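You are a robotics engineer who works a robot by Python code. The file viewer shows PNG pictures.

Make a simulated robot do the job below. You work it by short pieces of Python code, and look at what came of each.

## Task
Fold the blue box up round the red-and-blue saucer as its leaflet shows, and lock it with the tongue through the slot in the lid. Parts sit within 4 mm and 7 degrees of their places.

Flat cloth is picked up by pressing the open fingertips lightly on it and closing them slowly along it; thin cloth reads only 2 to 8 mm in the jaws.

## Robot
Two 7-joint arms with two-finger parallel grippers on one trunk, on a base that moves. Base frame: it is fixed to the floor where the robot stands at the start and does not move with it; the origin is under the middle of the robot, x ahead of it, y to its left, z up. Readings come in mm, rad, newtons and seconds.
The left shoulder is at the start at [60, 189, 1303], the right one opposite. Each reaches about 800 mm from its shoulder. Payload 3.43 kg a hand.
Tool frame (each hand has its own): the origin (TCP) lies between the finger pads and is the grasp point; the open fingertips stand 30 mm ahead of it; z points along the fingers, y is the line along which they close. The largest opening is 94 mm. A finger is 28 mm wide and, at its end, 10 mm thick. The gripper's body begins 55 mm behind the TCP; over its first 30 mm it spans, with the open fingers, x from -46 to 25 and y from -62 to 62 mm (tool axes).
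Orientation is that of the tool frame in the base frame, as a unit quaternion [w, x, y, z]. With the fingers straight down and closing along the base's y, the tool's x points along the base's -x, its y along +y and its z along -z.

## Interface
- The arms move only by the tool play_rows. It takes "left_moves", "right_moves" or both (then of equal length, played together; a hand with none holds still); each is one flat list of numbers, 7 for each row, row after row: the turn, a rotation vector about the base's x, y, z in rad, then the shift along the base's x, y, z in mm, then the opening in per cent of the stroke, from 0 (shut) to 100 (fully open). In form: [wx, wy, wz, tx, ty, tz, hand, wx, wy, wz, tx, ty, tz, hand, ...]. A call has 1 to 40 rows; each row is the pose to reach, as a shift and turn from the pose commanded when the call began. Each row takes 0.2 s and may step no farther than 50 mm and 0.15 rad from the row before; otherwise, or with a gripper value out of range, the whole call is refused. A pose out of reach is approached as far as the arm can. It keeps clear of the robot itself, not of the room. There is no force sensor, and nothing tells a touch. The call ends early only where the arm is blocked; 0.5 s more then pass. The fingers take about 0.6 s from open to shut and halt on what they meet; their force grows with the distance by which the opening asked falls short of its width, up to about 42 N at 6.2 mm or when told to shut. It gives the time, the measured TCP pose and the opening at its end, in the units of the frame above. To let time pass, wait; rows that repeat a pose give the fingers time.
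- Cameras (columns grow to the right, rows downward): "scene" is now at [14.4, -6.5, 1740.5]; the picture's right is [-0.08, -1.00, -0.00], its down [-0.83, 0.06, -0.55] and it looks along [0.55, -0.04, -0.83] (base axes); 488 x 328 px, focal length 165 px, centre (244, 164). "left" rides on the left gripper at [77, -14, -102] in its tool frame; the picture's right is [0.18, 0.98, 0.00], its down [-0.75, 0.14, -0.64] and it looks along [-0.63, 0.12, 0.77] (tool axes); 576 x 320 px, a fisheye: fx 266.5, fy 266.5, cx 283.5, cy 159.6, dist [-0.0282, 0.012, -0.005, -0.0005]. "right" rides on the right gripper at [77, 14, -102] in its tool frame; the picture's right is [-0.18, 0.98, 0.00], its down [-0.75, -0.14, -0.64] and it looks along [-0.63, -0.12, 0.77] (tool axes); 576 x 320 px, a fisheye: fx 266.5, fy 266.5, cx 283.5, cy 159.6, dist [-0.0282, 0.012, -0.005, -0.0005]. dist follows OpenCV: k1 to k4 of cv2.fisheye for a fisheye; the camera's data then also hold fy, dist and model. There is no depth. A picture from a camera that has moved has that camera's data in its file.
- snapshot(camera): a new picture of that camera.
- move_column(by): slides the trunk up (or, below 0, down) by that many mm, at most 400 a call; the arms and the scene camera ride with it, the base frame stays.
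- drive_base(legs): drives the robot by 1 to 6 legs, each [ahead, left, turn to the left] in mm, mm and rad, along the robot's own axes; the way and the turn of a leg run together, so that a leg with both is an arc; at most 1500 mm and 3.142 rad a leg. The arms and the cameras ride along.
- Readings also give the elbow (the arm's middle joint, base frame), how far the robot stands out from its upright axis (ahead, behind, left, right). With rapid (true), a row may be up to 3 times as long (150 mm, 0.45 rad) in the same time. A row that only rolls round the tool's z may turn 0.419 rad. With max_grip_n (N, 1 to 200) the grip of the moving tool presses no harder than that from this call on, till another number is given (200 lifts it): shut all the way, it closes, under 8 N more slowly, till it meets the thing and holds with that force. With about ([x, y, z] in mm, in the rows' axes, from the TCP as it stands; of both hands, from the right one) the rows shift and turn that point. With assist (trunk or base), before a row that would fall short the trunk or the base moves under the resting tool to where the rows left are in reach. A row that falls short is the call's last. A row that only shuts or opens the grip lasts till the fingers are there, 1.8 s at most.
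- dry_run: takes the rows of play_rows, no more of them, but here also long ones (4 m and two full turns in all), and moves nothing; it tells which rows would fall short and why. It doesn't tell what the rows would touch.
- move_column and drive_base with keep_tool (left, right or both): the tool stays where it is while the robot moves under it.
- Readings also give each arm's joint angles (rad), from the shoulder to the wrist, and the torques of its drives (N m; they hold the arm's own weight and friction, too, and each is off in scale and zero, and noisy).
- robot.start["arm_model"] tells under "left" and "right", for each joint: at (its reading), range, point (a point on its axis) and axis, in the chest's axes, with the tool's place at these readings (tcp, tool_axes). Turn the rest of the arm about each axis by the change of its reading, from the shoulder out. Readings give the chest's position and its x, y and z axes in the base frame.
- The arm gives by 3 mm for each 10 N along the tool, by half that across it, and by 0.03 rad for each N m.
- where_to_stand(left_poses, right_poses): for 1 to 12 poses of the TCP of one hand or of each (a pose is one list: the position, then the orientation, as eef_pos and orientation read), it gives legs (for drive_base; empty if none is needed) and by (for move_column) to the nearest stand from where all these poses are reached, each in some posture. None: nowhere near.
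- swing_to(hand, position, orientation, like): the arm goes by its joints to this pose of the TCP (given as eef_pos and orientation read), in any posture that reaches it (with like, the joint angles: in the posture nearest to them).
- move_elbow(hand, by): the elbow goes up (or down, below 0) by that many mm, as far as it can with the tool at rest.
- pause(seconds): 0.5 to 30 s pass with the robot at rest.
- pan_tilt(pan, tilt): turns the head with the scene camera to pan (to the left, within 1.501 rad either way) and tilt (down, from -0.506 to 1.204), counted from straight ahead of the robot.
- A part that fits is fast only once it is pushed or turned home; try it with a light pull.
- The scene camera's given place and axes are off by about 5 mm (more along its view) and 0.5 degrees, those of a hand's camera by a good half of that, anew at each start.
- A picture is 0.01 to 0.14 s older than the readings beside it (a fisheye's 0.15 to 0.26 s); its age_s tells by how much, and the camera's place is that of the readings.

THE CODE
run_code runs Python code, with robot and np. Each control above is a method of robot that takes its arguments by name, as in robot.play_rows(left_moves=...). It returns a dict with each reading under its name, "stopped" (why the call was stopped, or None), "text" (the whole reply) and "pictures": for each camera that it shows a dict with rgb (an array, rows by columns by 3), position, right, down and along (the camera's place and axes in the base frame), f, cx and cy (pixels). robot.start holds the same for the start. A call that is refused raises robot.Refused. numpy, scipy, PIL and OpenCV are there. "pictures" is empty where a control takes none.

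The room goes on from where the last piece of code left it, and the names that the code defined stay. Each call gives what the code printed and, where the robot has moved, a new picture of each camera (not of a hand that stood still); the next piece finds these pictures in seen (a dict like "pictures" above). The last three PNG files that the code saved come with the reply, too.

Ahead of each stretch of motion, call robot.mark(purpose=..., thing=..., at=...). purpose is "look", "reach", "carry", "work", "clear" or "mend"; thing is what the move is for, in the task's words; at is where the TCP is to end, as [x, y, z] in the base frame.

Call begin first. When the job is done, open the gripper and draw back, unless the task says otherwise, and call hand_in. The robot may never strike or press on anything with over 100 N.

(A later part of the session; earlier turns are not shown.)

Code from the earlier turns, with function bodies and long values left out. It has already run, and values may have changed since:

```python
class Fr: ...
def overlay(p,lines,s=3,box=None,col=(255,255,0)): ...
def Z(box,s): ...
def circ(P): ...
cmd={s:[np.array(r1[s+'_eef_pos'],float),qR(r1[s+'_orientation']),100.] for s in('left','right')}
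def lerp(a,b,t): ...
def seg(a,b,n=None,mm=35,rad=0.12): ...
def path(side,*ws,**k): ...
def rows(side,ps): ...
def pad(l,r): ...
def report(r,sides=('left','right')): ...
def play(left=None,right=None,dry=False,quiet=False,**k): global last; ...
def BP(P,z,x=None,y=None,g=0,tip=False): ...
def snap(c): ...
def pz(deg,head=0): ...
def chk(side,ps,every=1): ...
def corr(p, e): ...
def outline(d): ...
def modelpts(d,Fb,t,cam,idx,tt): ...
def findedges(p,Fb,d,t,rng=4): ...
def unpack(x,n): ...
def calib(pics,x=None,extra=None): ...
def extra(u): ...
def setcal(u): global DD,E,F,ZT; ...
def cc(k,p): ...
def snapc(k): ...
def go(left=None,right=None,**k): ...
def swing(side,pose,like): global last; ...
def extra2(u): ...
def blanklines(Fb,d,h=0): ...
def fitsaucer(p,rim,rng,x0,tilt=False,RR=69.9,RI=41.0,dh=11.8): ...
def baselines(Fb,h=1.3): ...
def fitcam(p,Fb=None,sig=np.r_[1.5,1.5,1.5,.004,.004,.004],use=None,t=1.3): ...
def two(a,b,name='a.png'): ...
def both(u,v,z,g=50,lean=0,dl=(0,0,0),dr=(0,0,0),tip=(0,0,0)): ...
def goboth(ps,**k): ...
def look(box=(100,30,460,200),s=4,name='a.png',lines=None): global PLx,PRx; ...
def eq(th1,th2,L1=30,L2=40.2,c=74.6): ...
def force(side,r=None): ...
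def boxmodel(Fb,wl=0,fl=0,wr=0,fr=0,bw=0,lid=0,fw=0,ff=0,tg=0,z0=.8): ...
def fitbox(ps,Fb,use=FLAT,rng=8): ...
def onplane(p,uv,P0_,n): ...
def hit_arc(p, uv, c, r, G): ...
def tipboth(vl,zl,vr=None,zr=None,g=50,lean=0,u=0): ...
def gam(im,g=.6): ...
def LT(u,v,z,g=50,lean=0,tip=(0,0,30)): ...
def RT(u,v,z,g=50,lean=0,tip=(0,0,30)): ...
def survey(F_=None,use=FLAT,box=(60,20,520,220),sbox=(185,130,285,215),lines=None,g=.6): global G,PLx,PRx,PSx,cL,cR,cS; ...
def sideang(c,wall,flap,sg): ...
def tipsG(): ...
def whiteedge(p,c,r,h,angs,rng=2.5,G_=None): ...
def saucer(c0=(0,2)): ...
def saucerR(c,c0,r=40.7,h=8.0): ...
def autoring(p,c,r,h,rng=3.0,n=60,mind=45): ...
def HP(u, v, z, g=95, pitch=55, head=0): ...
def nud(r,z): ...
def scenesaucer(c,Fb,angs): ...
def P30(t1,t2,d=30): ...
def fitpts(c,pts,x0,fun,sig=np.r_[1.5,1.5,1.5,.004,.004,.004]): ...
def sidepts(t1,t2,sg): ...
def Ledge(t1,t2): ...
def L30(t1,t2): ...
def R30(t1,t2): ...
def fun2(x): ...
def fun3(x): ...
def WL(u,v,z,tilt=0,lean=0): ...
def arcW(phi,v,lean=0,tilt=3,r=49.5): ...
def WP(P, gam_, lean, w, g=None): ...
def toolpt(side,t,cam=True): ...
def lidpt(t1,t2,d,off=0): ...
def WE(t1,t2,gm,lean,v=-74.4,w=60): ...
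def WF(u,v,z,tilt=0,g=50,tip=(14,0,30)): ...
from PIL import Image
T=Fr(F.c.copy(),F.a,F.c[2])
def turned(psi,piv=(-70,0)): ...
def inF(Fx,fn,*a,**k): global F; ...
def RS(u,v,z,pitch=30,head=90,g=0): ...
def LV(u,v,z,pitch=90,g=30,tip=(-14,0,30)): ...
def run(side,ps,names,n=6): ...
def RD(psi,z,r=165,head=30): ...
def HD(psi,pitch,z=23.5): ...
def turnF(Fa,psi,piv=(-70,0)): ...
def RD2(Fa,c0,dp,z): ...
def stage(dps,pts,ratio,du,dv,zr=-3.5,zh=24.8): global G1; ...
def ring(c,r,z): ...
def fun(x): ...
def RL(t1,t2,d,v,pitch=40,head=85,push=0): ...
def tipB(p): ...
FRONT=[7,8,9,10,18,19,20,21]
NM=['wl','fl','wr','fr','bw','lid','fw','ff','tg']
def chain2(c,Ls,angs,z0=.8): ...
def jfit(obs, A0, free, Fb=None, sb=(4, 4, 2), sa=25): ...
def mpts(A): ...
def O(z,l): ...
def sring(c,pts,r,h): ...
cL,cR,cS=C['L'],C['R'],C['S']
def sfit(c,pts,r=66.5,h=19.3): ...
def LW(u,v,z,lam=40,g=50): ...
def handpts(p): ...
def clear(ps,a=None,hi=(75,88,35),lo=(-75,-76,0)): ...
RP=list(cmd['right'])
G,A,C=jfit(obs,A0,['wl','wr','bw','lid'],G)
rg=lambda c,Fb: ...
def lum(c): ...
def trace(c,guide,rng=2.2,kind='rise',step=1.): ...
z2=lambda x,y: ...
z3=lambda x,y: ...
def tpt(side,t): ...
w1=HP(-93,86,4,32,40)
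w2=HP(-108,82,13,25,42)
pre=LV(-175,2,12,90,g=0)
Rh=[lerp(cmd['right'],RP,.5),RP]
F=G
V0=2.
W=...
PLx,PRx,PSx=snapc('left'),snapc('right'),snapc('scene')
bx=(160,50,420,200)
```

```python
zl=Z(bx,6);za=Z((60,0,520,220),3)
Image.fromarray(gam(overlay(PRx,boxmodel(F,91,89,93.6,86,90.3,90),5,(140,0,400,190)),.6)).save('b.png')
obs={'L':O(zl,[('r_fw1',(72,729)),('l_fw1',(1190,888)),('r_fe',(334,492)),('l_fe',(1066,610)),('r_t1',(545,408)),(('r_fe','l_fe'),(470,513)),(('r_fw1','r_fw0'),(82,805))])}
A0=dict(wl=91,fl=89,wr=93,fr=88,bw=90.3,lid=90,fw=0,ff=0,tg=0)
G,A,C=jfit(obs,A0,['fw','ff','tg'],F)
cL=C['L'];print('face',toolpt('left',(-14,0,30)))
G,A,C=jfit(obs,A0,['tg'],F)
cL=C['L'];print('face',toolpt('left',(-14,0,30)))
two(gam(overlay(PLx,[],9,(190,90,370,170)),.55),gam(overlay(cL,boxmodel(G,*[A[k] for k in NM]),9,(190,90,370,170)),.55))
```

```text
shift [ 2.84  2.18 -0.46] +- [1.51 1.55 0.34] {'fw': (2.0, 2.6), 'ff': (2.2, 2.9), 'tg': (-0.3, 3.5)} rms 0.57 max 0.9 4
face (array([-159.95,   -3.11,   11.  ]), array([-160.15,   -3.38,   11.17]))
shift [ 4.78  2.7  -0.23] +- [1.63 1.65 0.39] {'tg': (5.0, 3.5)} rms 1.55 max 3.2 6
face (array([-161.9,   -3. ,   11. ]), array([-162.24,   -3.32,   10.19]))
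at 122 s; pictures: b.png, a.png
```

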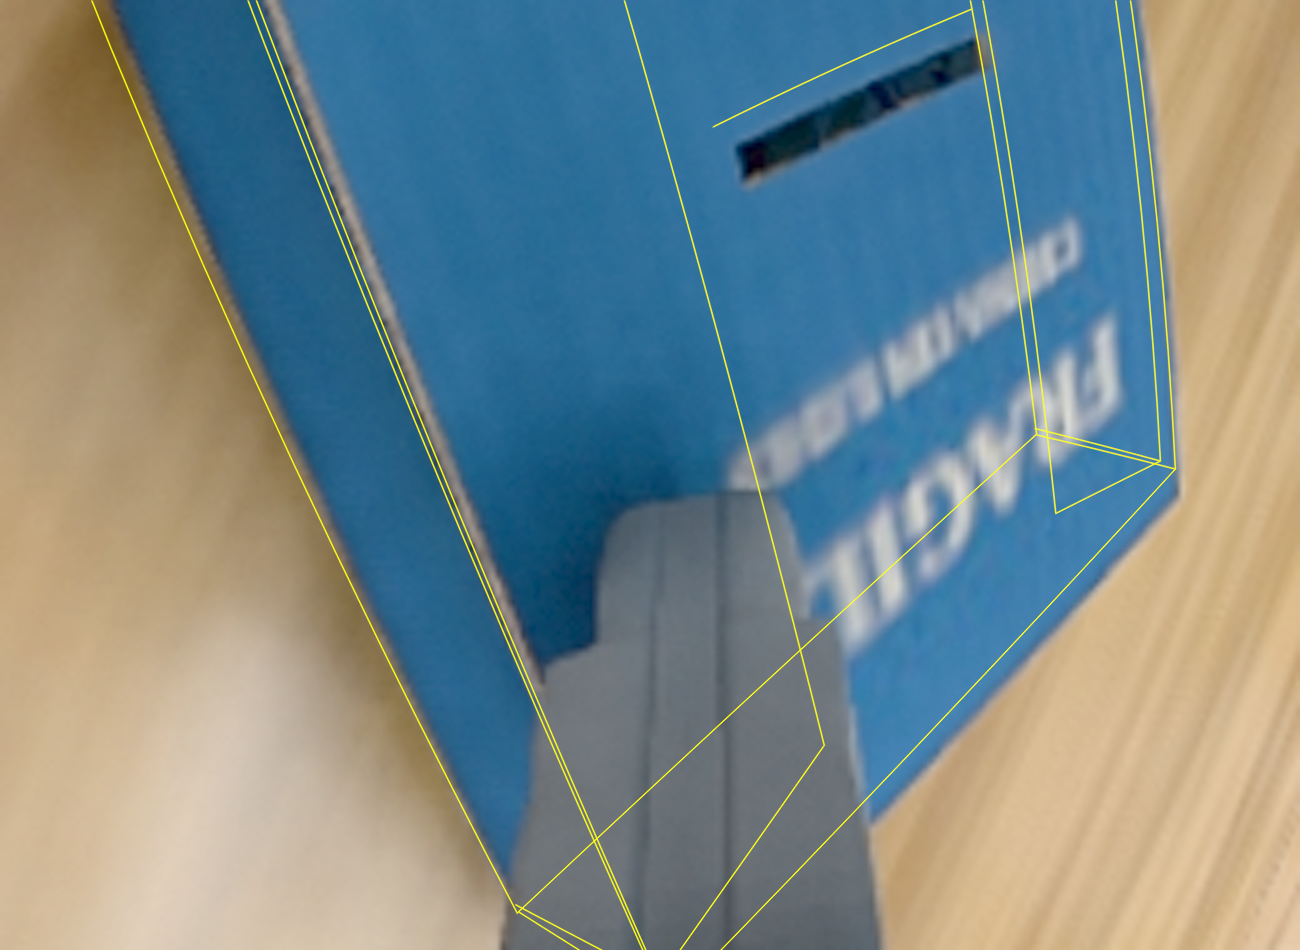

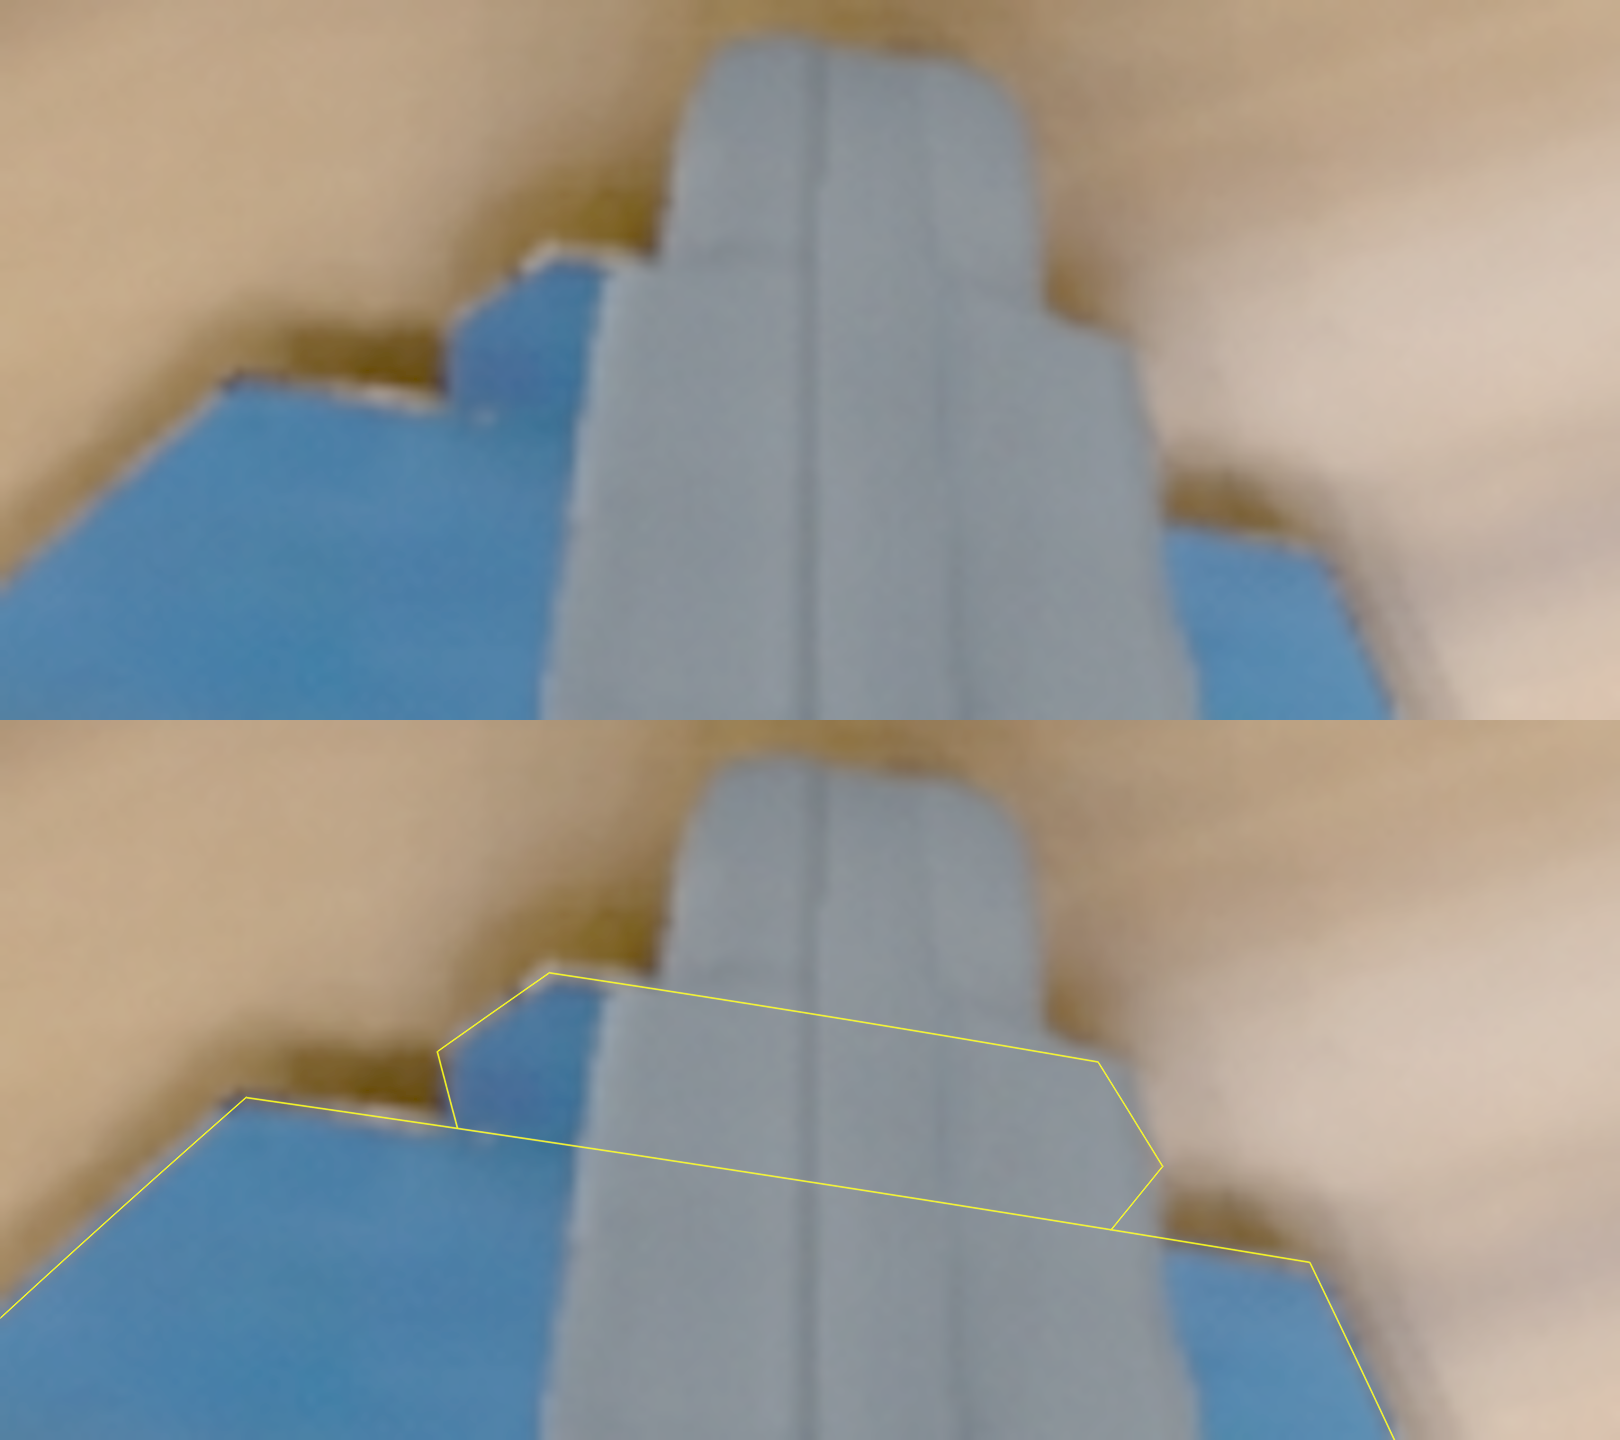

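```python
G,A,C=jfit(obs,A0,['fw','ff','tg'],F);F=G
V0=6.
W=[LV(u,v,z,90,g=0) for u,v,z in ((-168,1,11.5),(-174,4,8),(-174,V0,2.5),(-172.5,V0,.8))]
robot.mark(purpose='mend',thing='tongue of the blue box',at=[float(x) for x in W[-1][0]])
r=go(W)
PLx,PRx,PSx=snapc('left'),snapc('right'),snapc('scene')
print('face',tpt('left',(-14,0,30)))
bx=(160,80,380,200);two(gam(overlay(PLx,[],7,bx),.55),gam(overlay(PLx,boxmodel(F,*[A[k] for k in NM]),7,bx),.55))
```

```text
shift [ 2.84  2.18 -0.46] +- [1.51 1.55 0.34] {'fw': (2.0, 2.6), 'ff': (2.2, 2.9), 'tg': (-0.3, 3.5)} rms 0.57 max 0.9 4
left box [-186.1     5.     30.62] err [ 0.4  -1.   -0.18] rot err deg [-0.1  0.2  0.2] w 0.0 q [-0.347, 0.443, 0.984, 1.719, -0.421, -0.003, 0.211] tq [0.15, -8.7, -7.11, -0.51, -0.03, -0.01, -0.02]
face [-172.21    4.99    0.56]
at 123 s; pictures: scene, left, a.png
```

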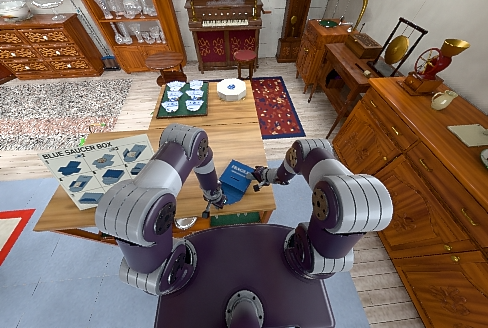

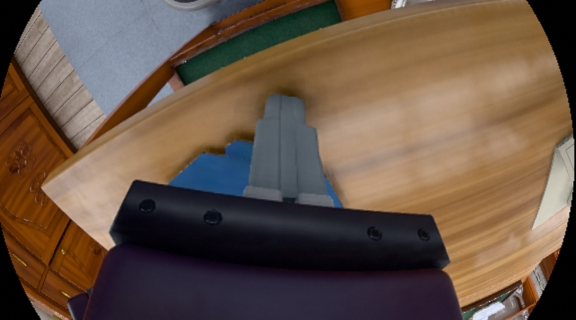

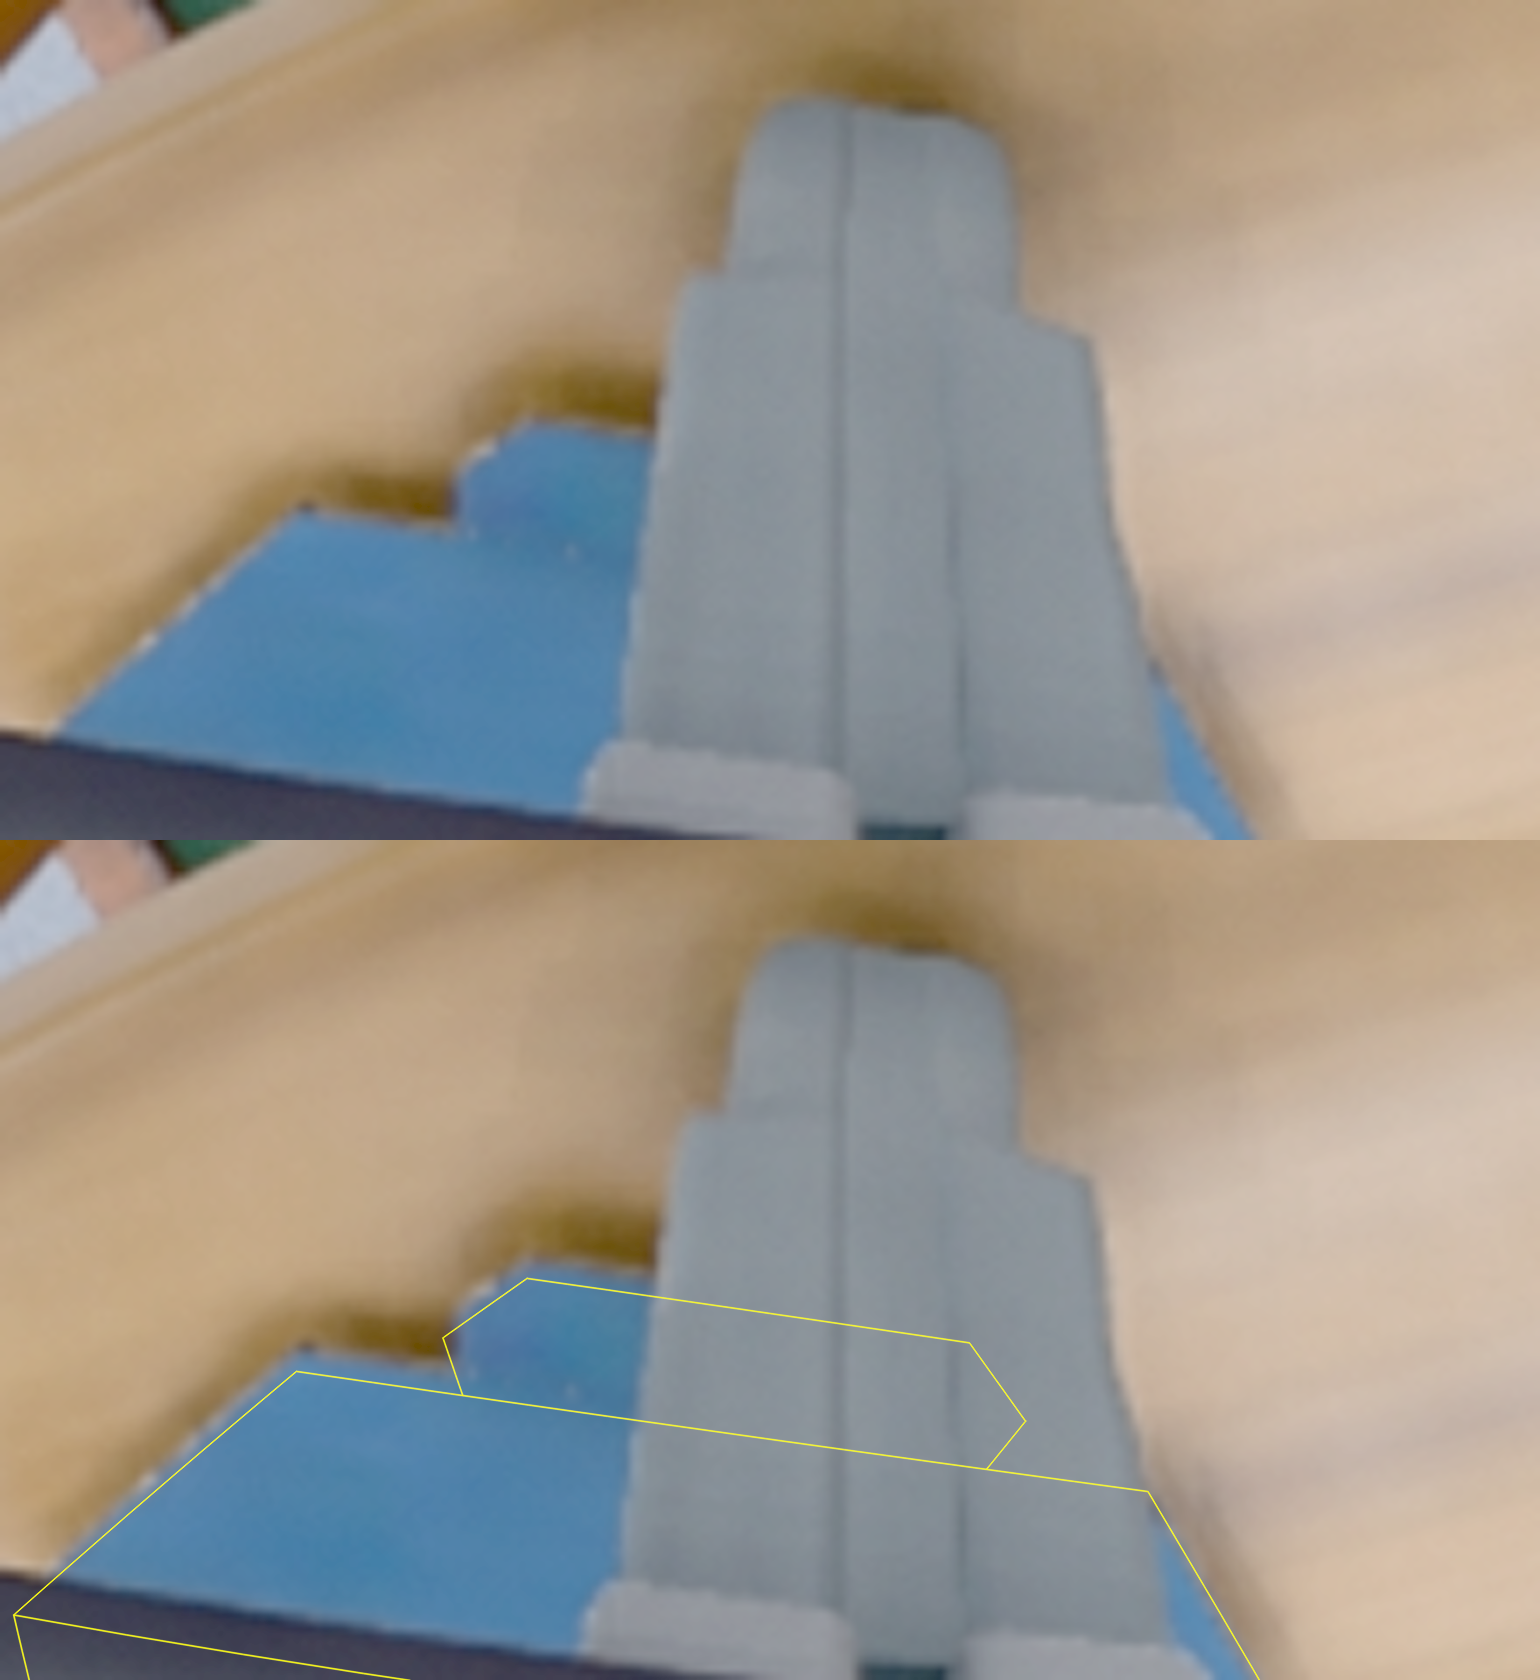

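```python
W=[LV(u,V0,z,90,g=0) for u,z in ((-170,.3),(-168.5,.8),(-167.4,4.5),(-165.8,10),(-163.2,16))]
robot.mark(purpose='work',thing='tongue of the blue box',at=[float(x) for x in LV(-138,V0,6)[0]])
r=go(W)
def shot(ang,bx_=(160,60,380,200),s=7):
    global PLx,PRx,PSx,bx
    PLx,PRx,PSx=snapc('left'),snapc('right'),snapc('scene');bx=bx_
    print('face',tpt('left',(-14,0,30)))
    ln=boxmodel(F,91,89,93.6,86,90.3,90,*ang)
    a=gam(overlay(PLx,[],s,bx),.55);Image.fromarray(a).save('a.png')
    b=gam(overlay(PLx,ln,4,bx),.55);c=gam(overlay(PRx,ln,4,(140,0,140+bx[2]-bx[0],bx[3]-bx[1])),.6);Image.fromarray(np.hstack([b,c])).save('b.png')
    Image.fromarray(gam(overlay(PSx,[],12,(195,145,275,215)),.7)).save('c.png')
shot((5,6,35))
```

```text
left box [-180.05    5.69   45.52] err [-2.85 -0.31 -0.48] rot err deg [0.1 0.4 0.3] w 0.0 q [-0.354, 0.499, 0.81, 1.838, -0.417, 0.002, 0.216] tq [-0.02, -10.34, -8.81, -1.91, -0.11, -1.15, -0.07]
face [-166.27    5.79   15.42]
at 125 s; pictures: scene, left, a.png, b.png, c.png
```

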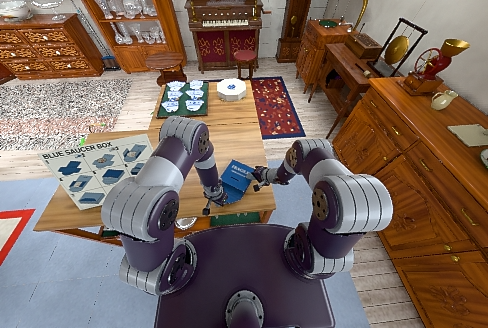

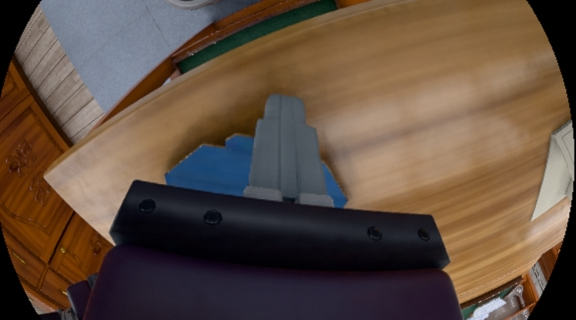

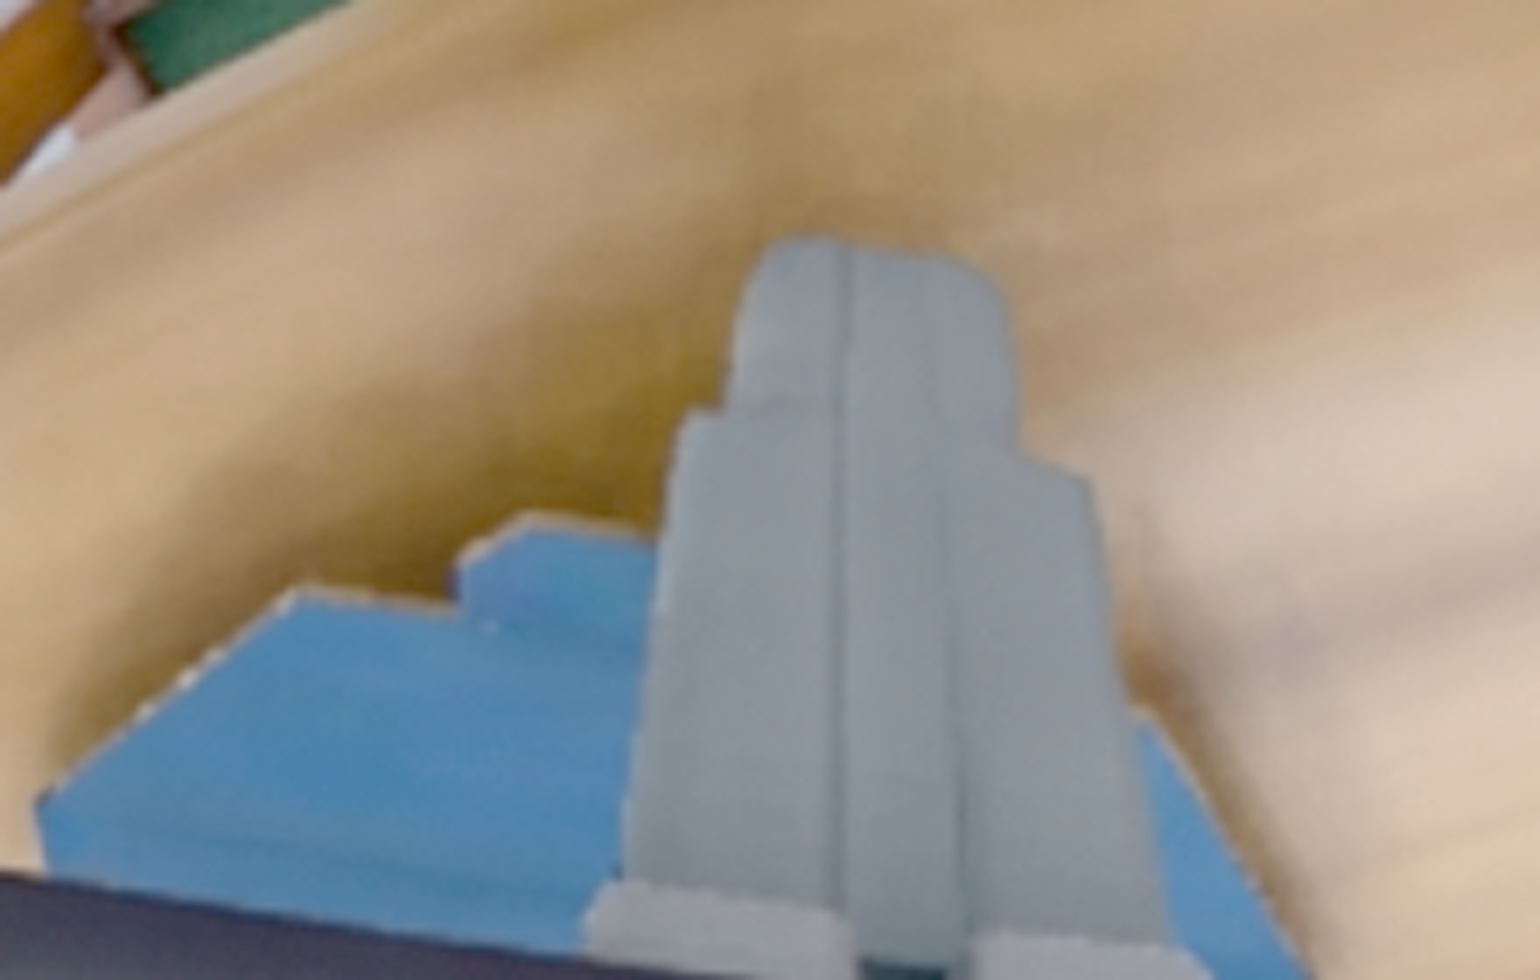

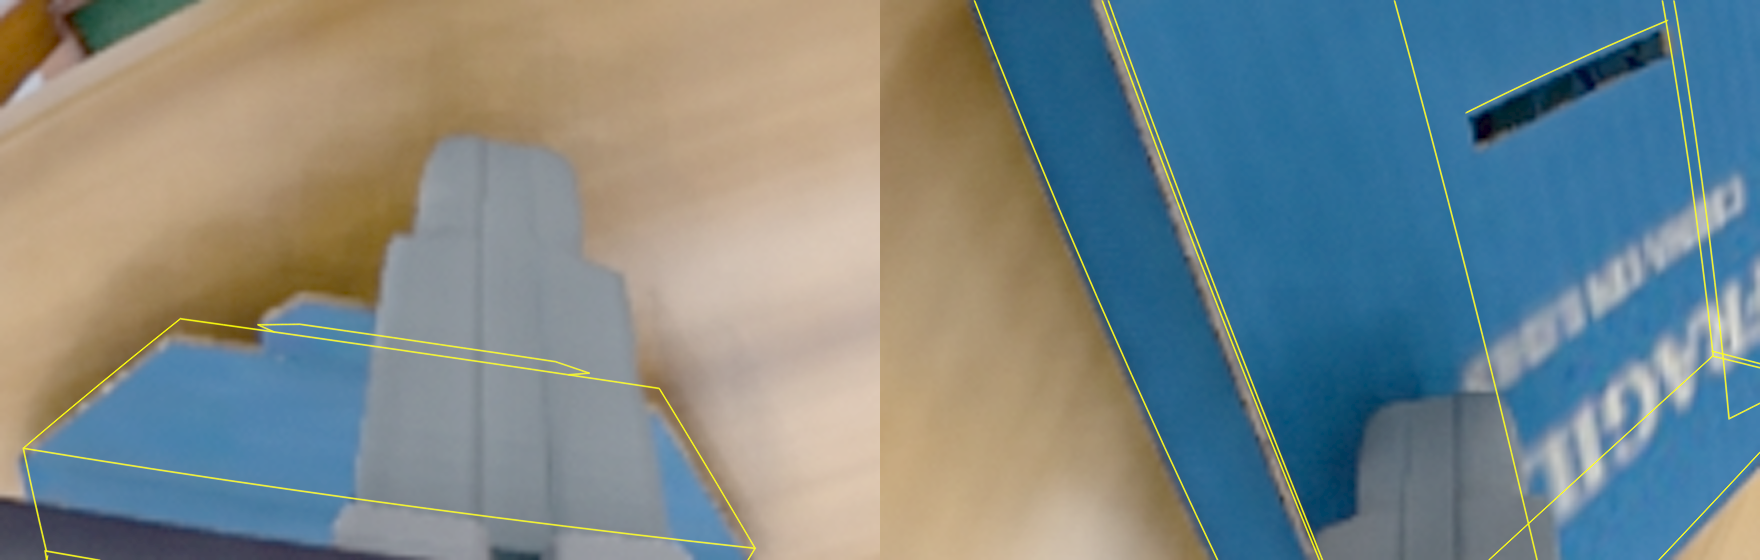

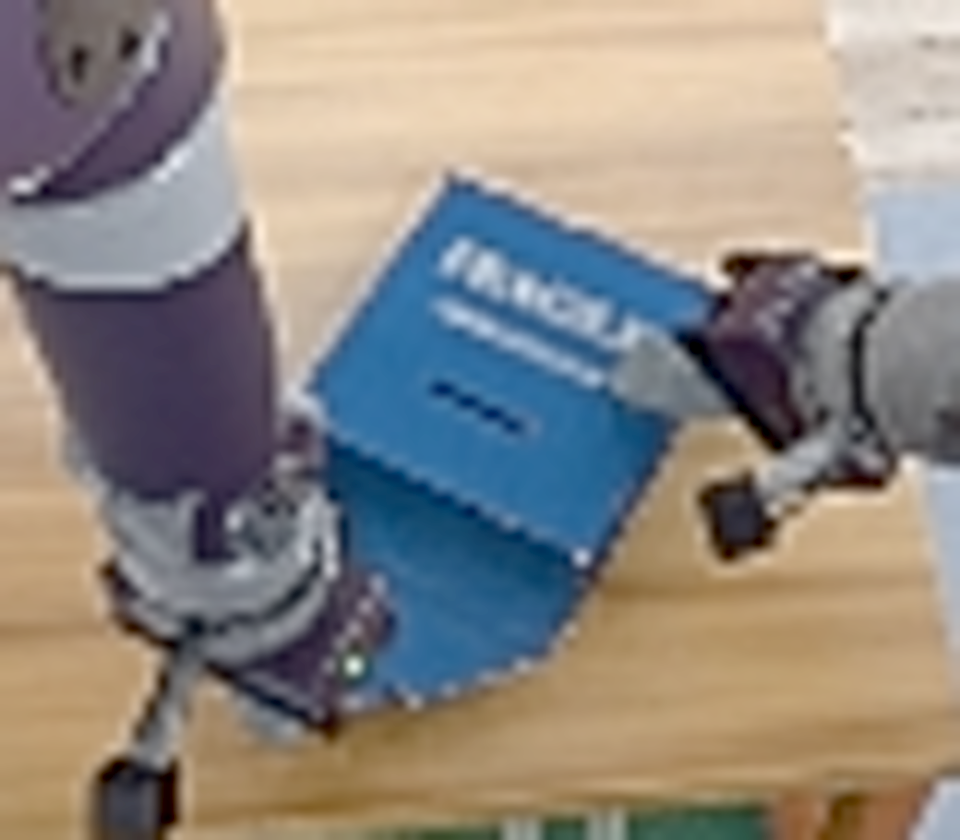

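```python
zl=Z(bx,7)
obs={'L':O(zl,[('r_fw1',(35,805)),('r_fe',(297,592)),('l_fe',(1153,716)),('r_t1',(530,520)),(('r_t1','l_t1'),(645,535)),(('r_fe','l_fe'),(450,610)),(('r_fw1','r_fw0'),(45,868)),(('l_fe','l_fw1'),(1305,975))])}
for sb in ((1,1,.4),(3,3,1)):
    G,A,C=jfit(obs,dict(A0,fw=5,ff=8,tg=8),['fw','ff','tg'],F,sb=sb)
    cL=C['L'];print('face',toolpt('left',(-14,0,30)),'tip',np.round(mpts(A)['r_t1'],1),'crease',np.round(mpts(A)['r_t0'],1))
Image.fromarray(gam(overlay(cL,boxmodel(G,*[A[k] for k in NM]),7,bx),.55)).save('a.png')
```

```text
shift [ 0.24 -0.24 -0.15] +- [0.88 0.88 0.27] {'fw': (9.6, 2.8), 'ff': (2.6, 3.3), 'tg': (3.7, 2.5)} rms 0.63 max 1.2 11
face (array([-166.52,    5.6 ,   15.42]), array([-166.94,    6.05,   15.23])) tip [-167.4  -19.    20.1] crease [-153.  -25.   16.]
shift [ 0.69 -0.91 -0.29] +- [1.47 1.47 0.34] {'fw': (9.5, 2.9), 'ff': (2.6, 3.4), 'tg': (3.8, 2.5)} rms 0.6 max 1.2 0
face (array([-166.99,    5.85,   15.42]), array([-167.14,    6.01,   15.25])) tip [-167.5  -19.    20. ] crease [-153.   -25.    15.9]
at 125 s; pictures: a.png
```

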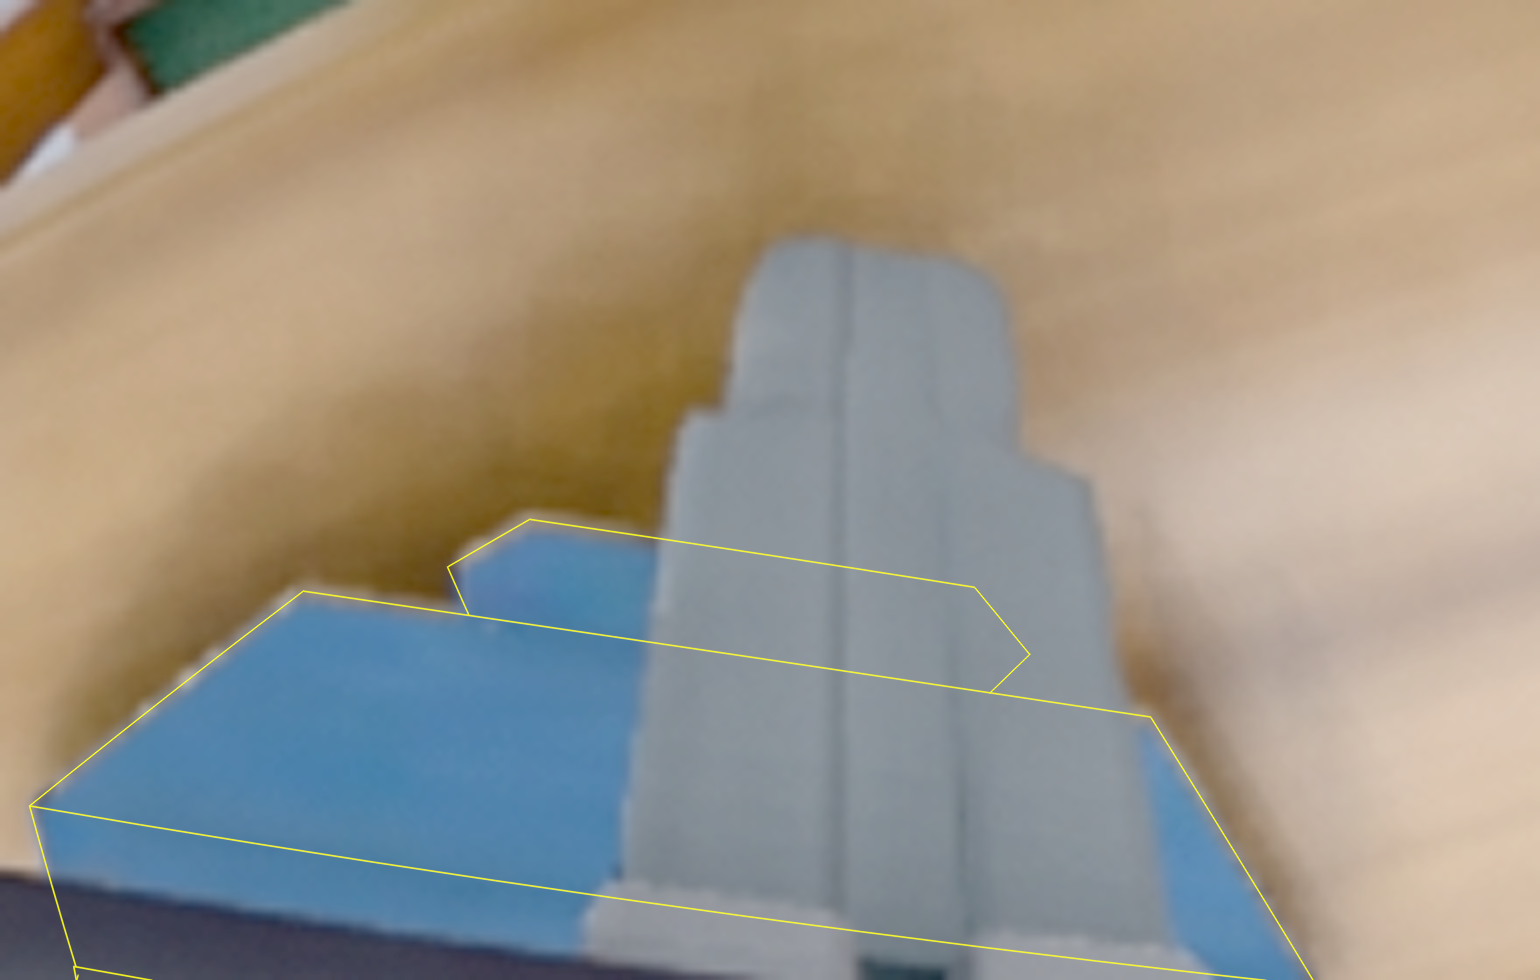

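```python
W=[LV(u,V0,z,90,g=0) for u,z in ((-162,18),(-160,19),(-157.5,19),(-154.5,18.5),(-152,17.5))]
RP2=[RP[0]+np.array([0,0,-2.]),RP[1],0]
r=go(W,[RP2])
shot((0,9,75))
```

```text
left box [-165.66    5.94   47.72] err [ 0.34 -0.06  0.22] rot err deg [-0.1  0.2  0.3] w 0.0 q [-0.361, 0.597, 0.646, 1.904, -0.415, 0.0, 0.22] tq [0.7, -10.63, -8.11, -1.28, -0.11, -0.7, -0.04]
right box [ 13.75 -75.53  60.32] err [0.52 0.4  7.74] rot err deg [ 0.7 -0.5 -0.5] w 0.0 q [0.023, 0.304, 1.485, 1.143, 1.998, 0.71, -1.316] tq [-0.44, -0.83, -1.74, 0.78, -0.83, -1.75, -0.04]
face [-151.77    5.95   17.66]
at 126 s; pictures: scene, left, a.png, b.png, c.png
```

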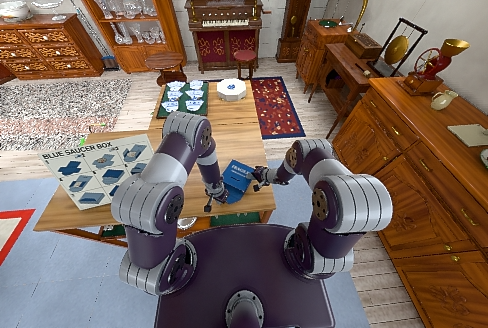

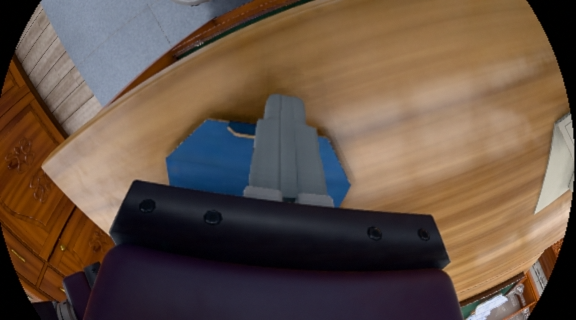

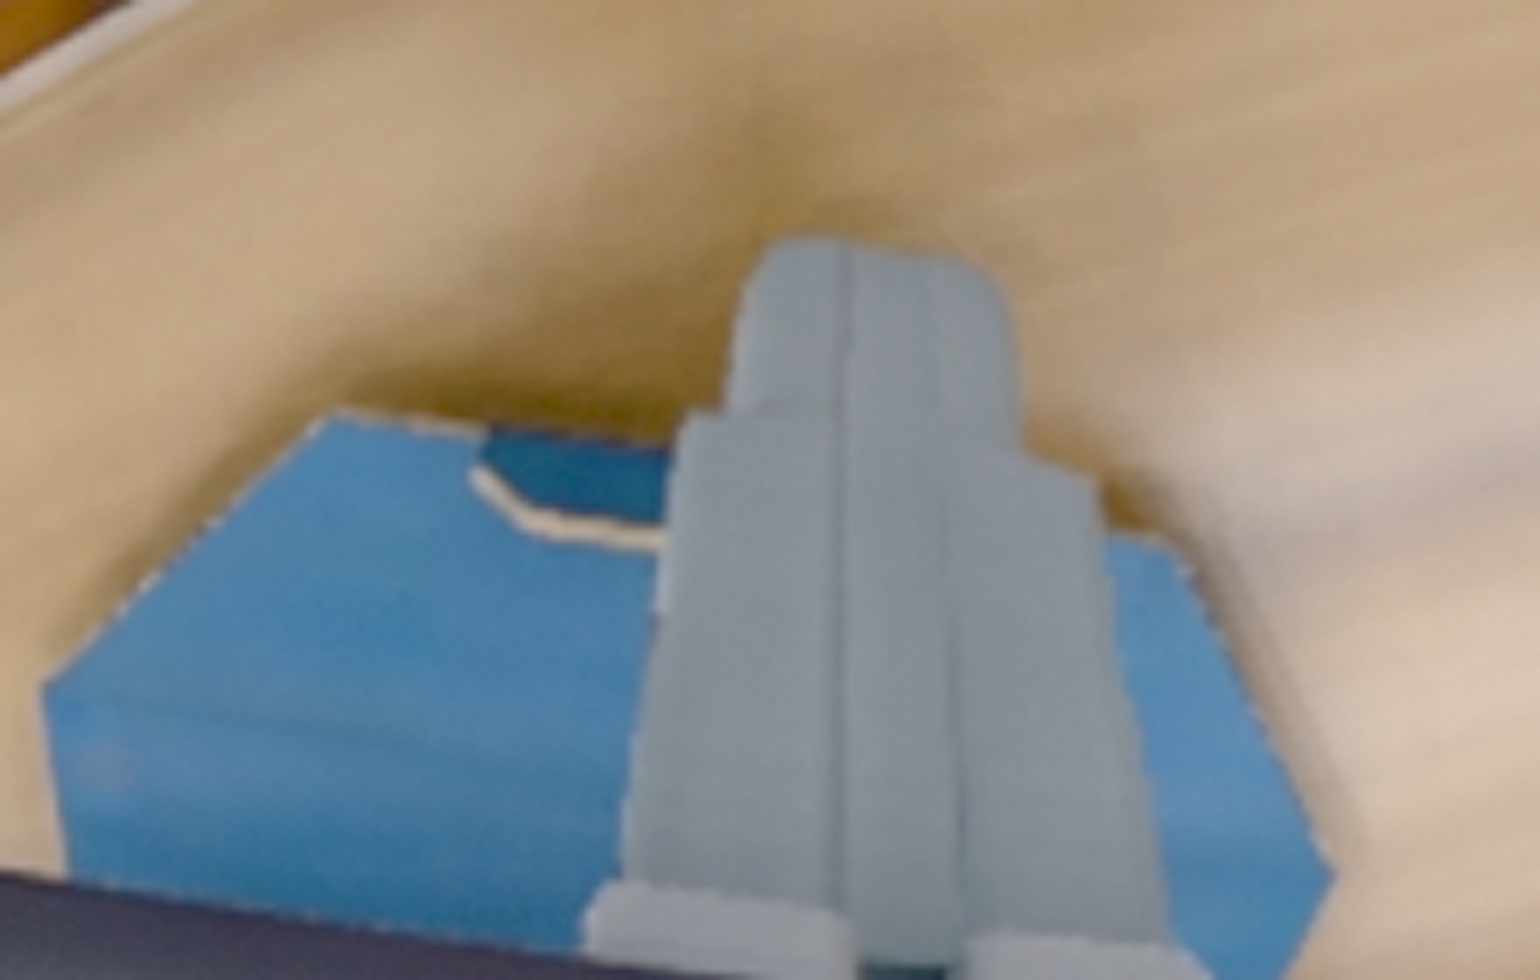

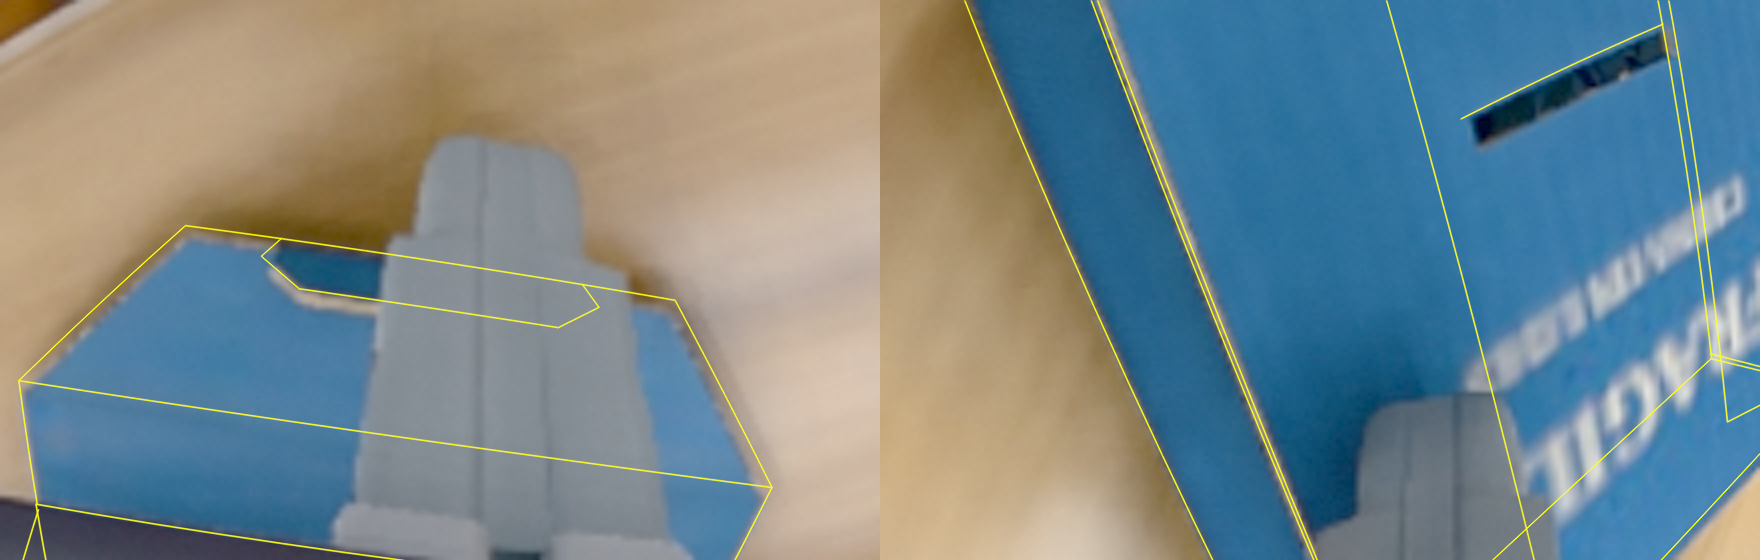

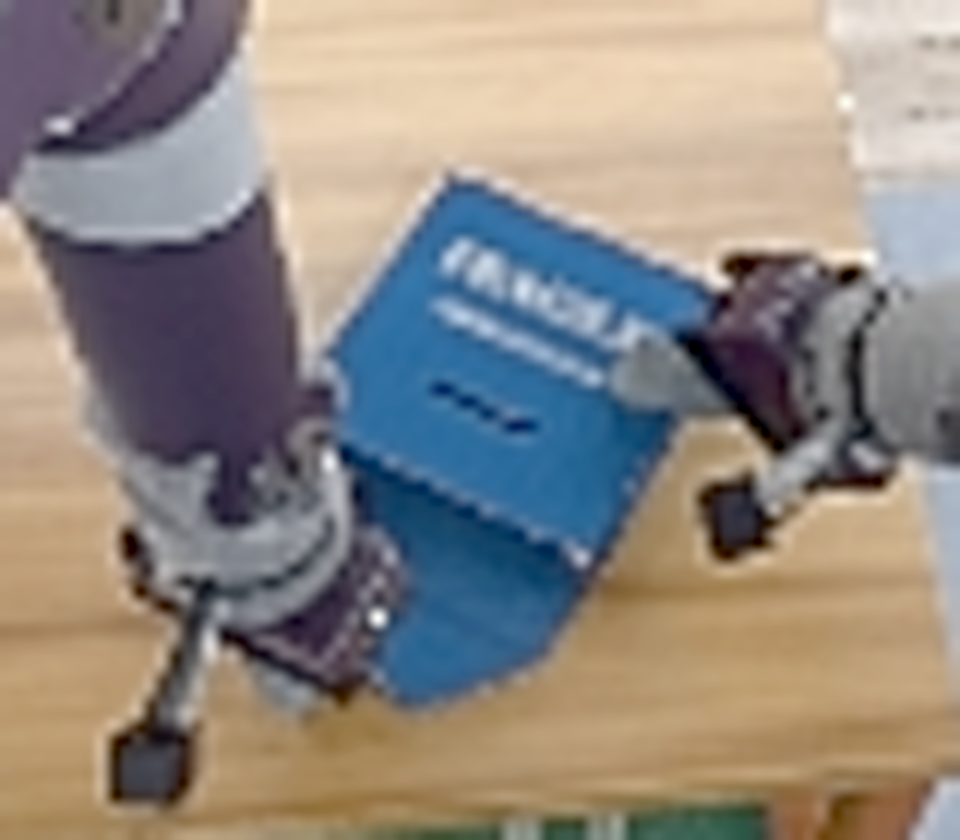

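```python
zl=Z(bx,7)
obs={'L':O(zl,[('r_fw1',(42,688)),('r_fe',(332,413)),('l_fe',(1170,543)),('r_t1',(535,523)),(('r_t1','l_t1'),(660,540)),(('r_fe','l_fe'),(480,434)),(('r_fw1','r_fw0'),(64,868)),('l_fw1',(1336,875)),(('l_fw0','l_fw1'),(1300,975))])}
G,A,C=jfit(obs,dict(A0,fw=0,ff=9,tg=75),['ff','tg'],F,sb=(2,2,1))
cL=C['L'];print('face',toolpt('left',(-14,0,30)),'tip',np.round(mpts(A)['r_t1'],1),'crease',np.round(mpts(A)['r_t0'],1))
G_,A_,C_=jfit(obs,dict(A0,fw=0,ff=9,tg=75),['fw','ff','tg'],F,sb=(2,2,1))
```

```text
shift [ 2.97  0.03 -0.19] +- [1.48 1.24 0.31] {'ff': (6.5, 0.9), 'tg': (76.7, 2.3)} rms 0.64 max 1.8 13
face (array([-154.76,    5.4 ,   17.66]), array([-155.48,    5.38,   17.85])) tip [-156.   -19.    20.7] crease [-154.2  -25.     5.9]
shift [ 3.07  0.05 -0.17] +- [1.58 1.24 0.3 ] {'fw': (-2.1, 2.5), 'ff': (8.7, 2.7), 'tg': (76.7, 2.3)} rms 0.55 max 1.6 13
at 126 s; pictures: none, as the robot has not moved
```

```python
F=G
W=[LV(u,V0,z,90,g=0) for u,z in ((-154.3,15),(-152.8,12.3),(-151,10.5),(-149.3,10))]
r=go(W)
shot((0,0,117))
```

```text
left box [-162.01    6.47   41.72] err [1.29 0.47 1.72] rot err deg [ 0.3 -0.  -0.2] w 0.0 q [-0.367, 0.604, 0.684, 1.847, -0.415, 0.007, 0.215] tq [0.79, -10.74, -7.68, -0.95, -0.14, -0.48, -0.09]
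face [-148.01    6.56   11.72]
at 127 s; pictures: scene, left, a.png, b.png, c.png
```

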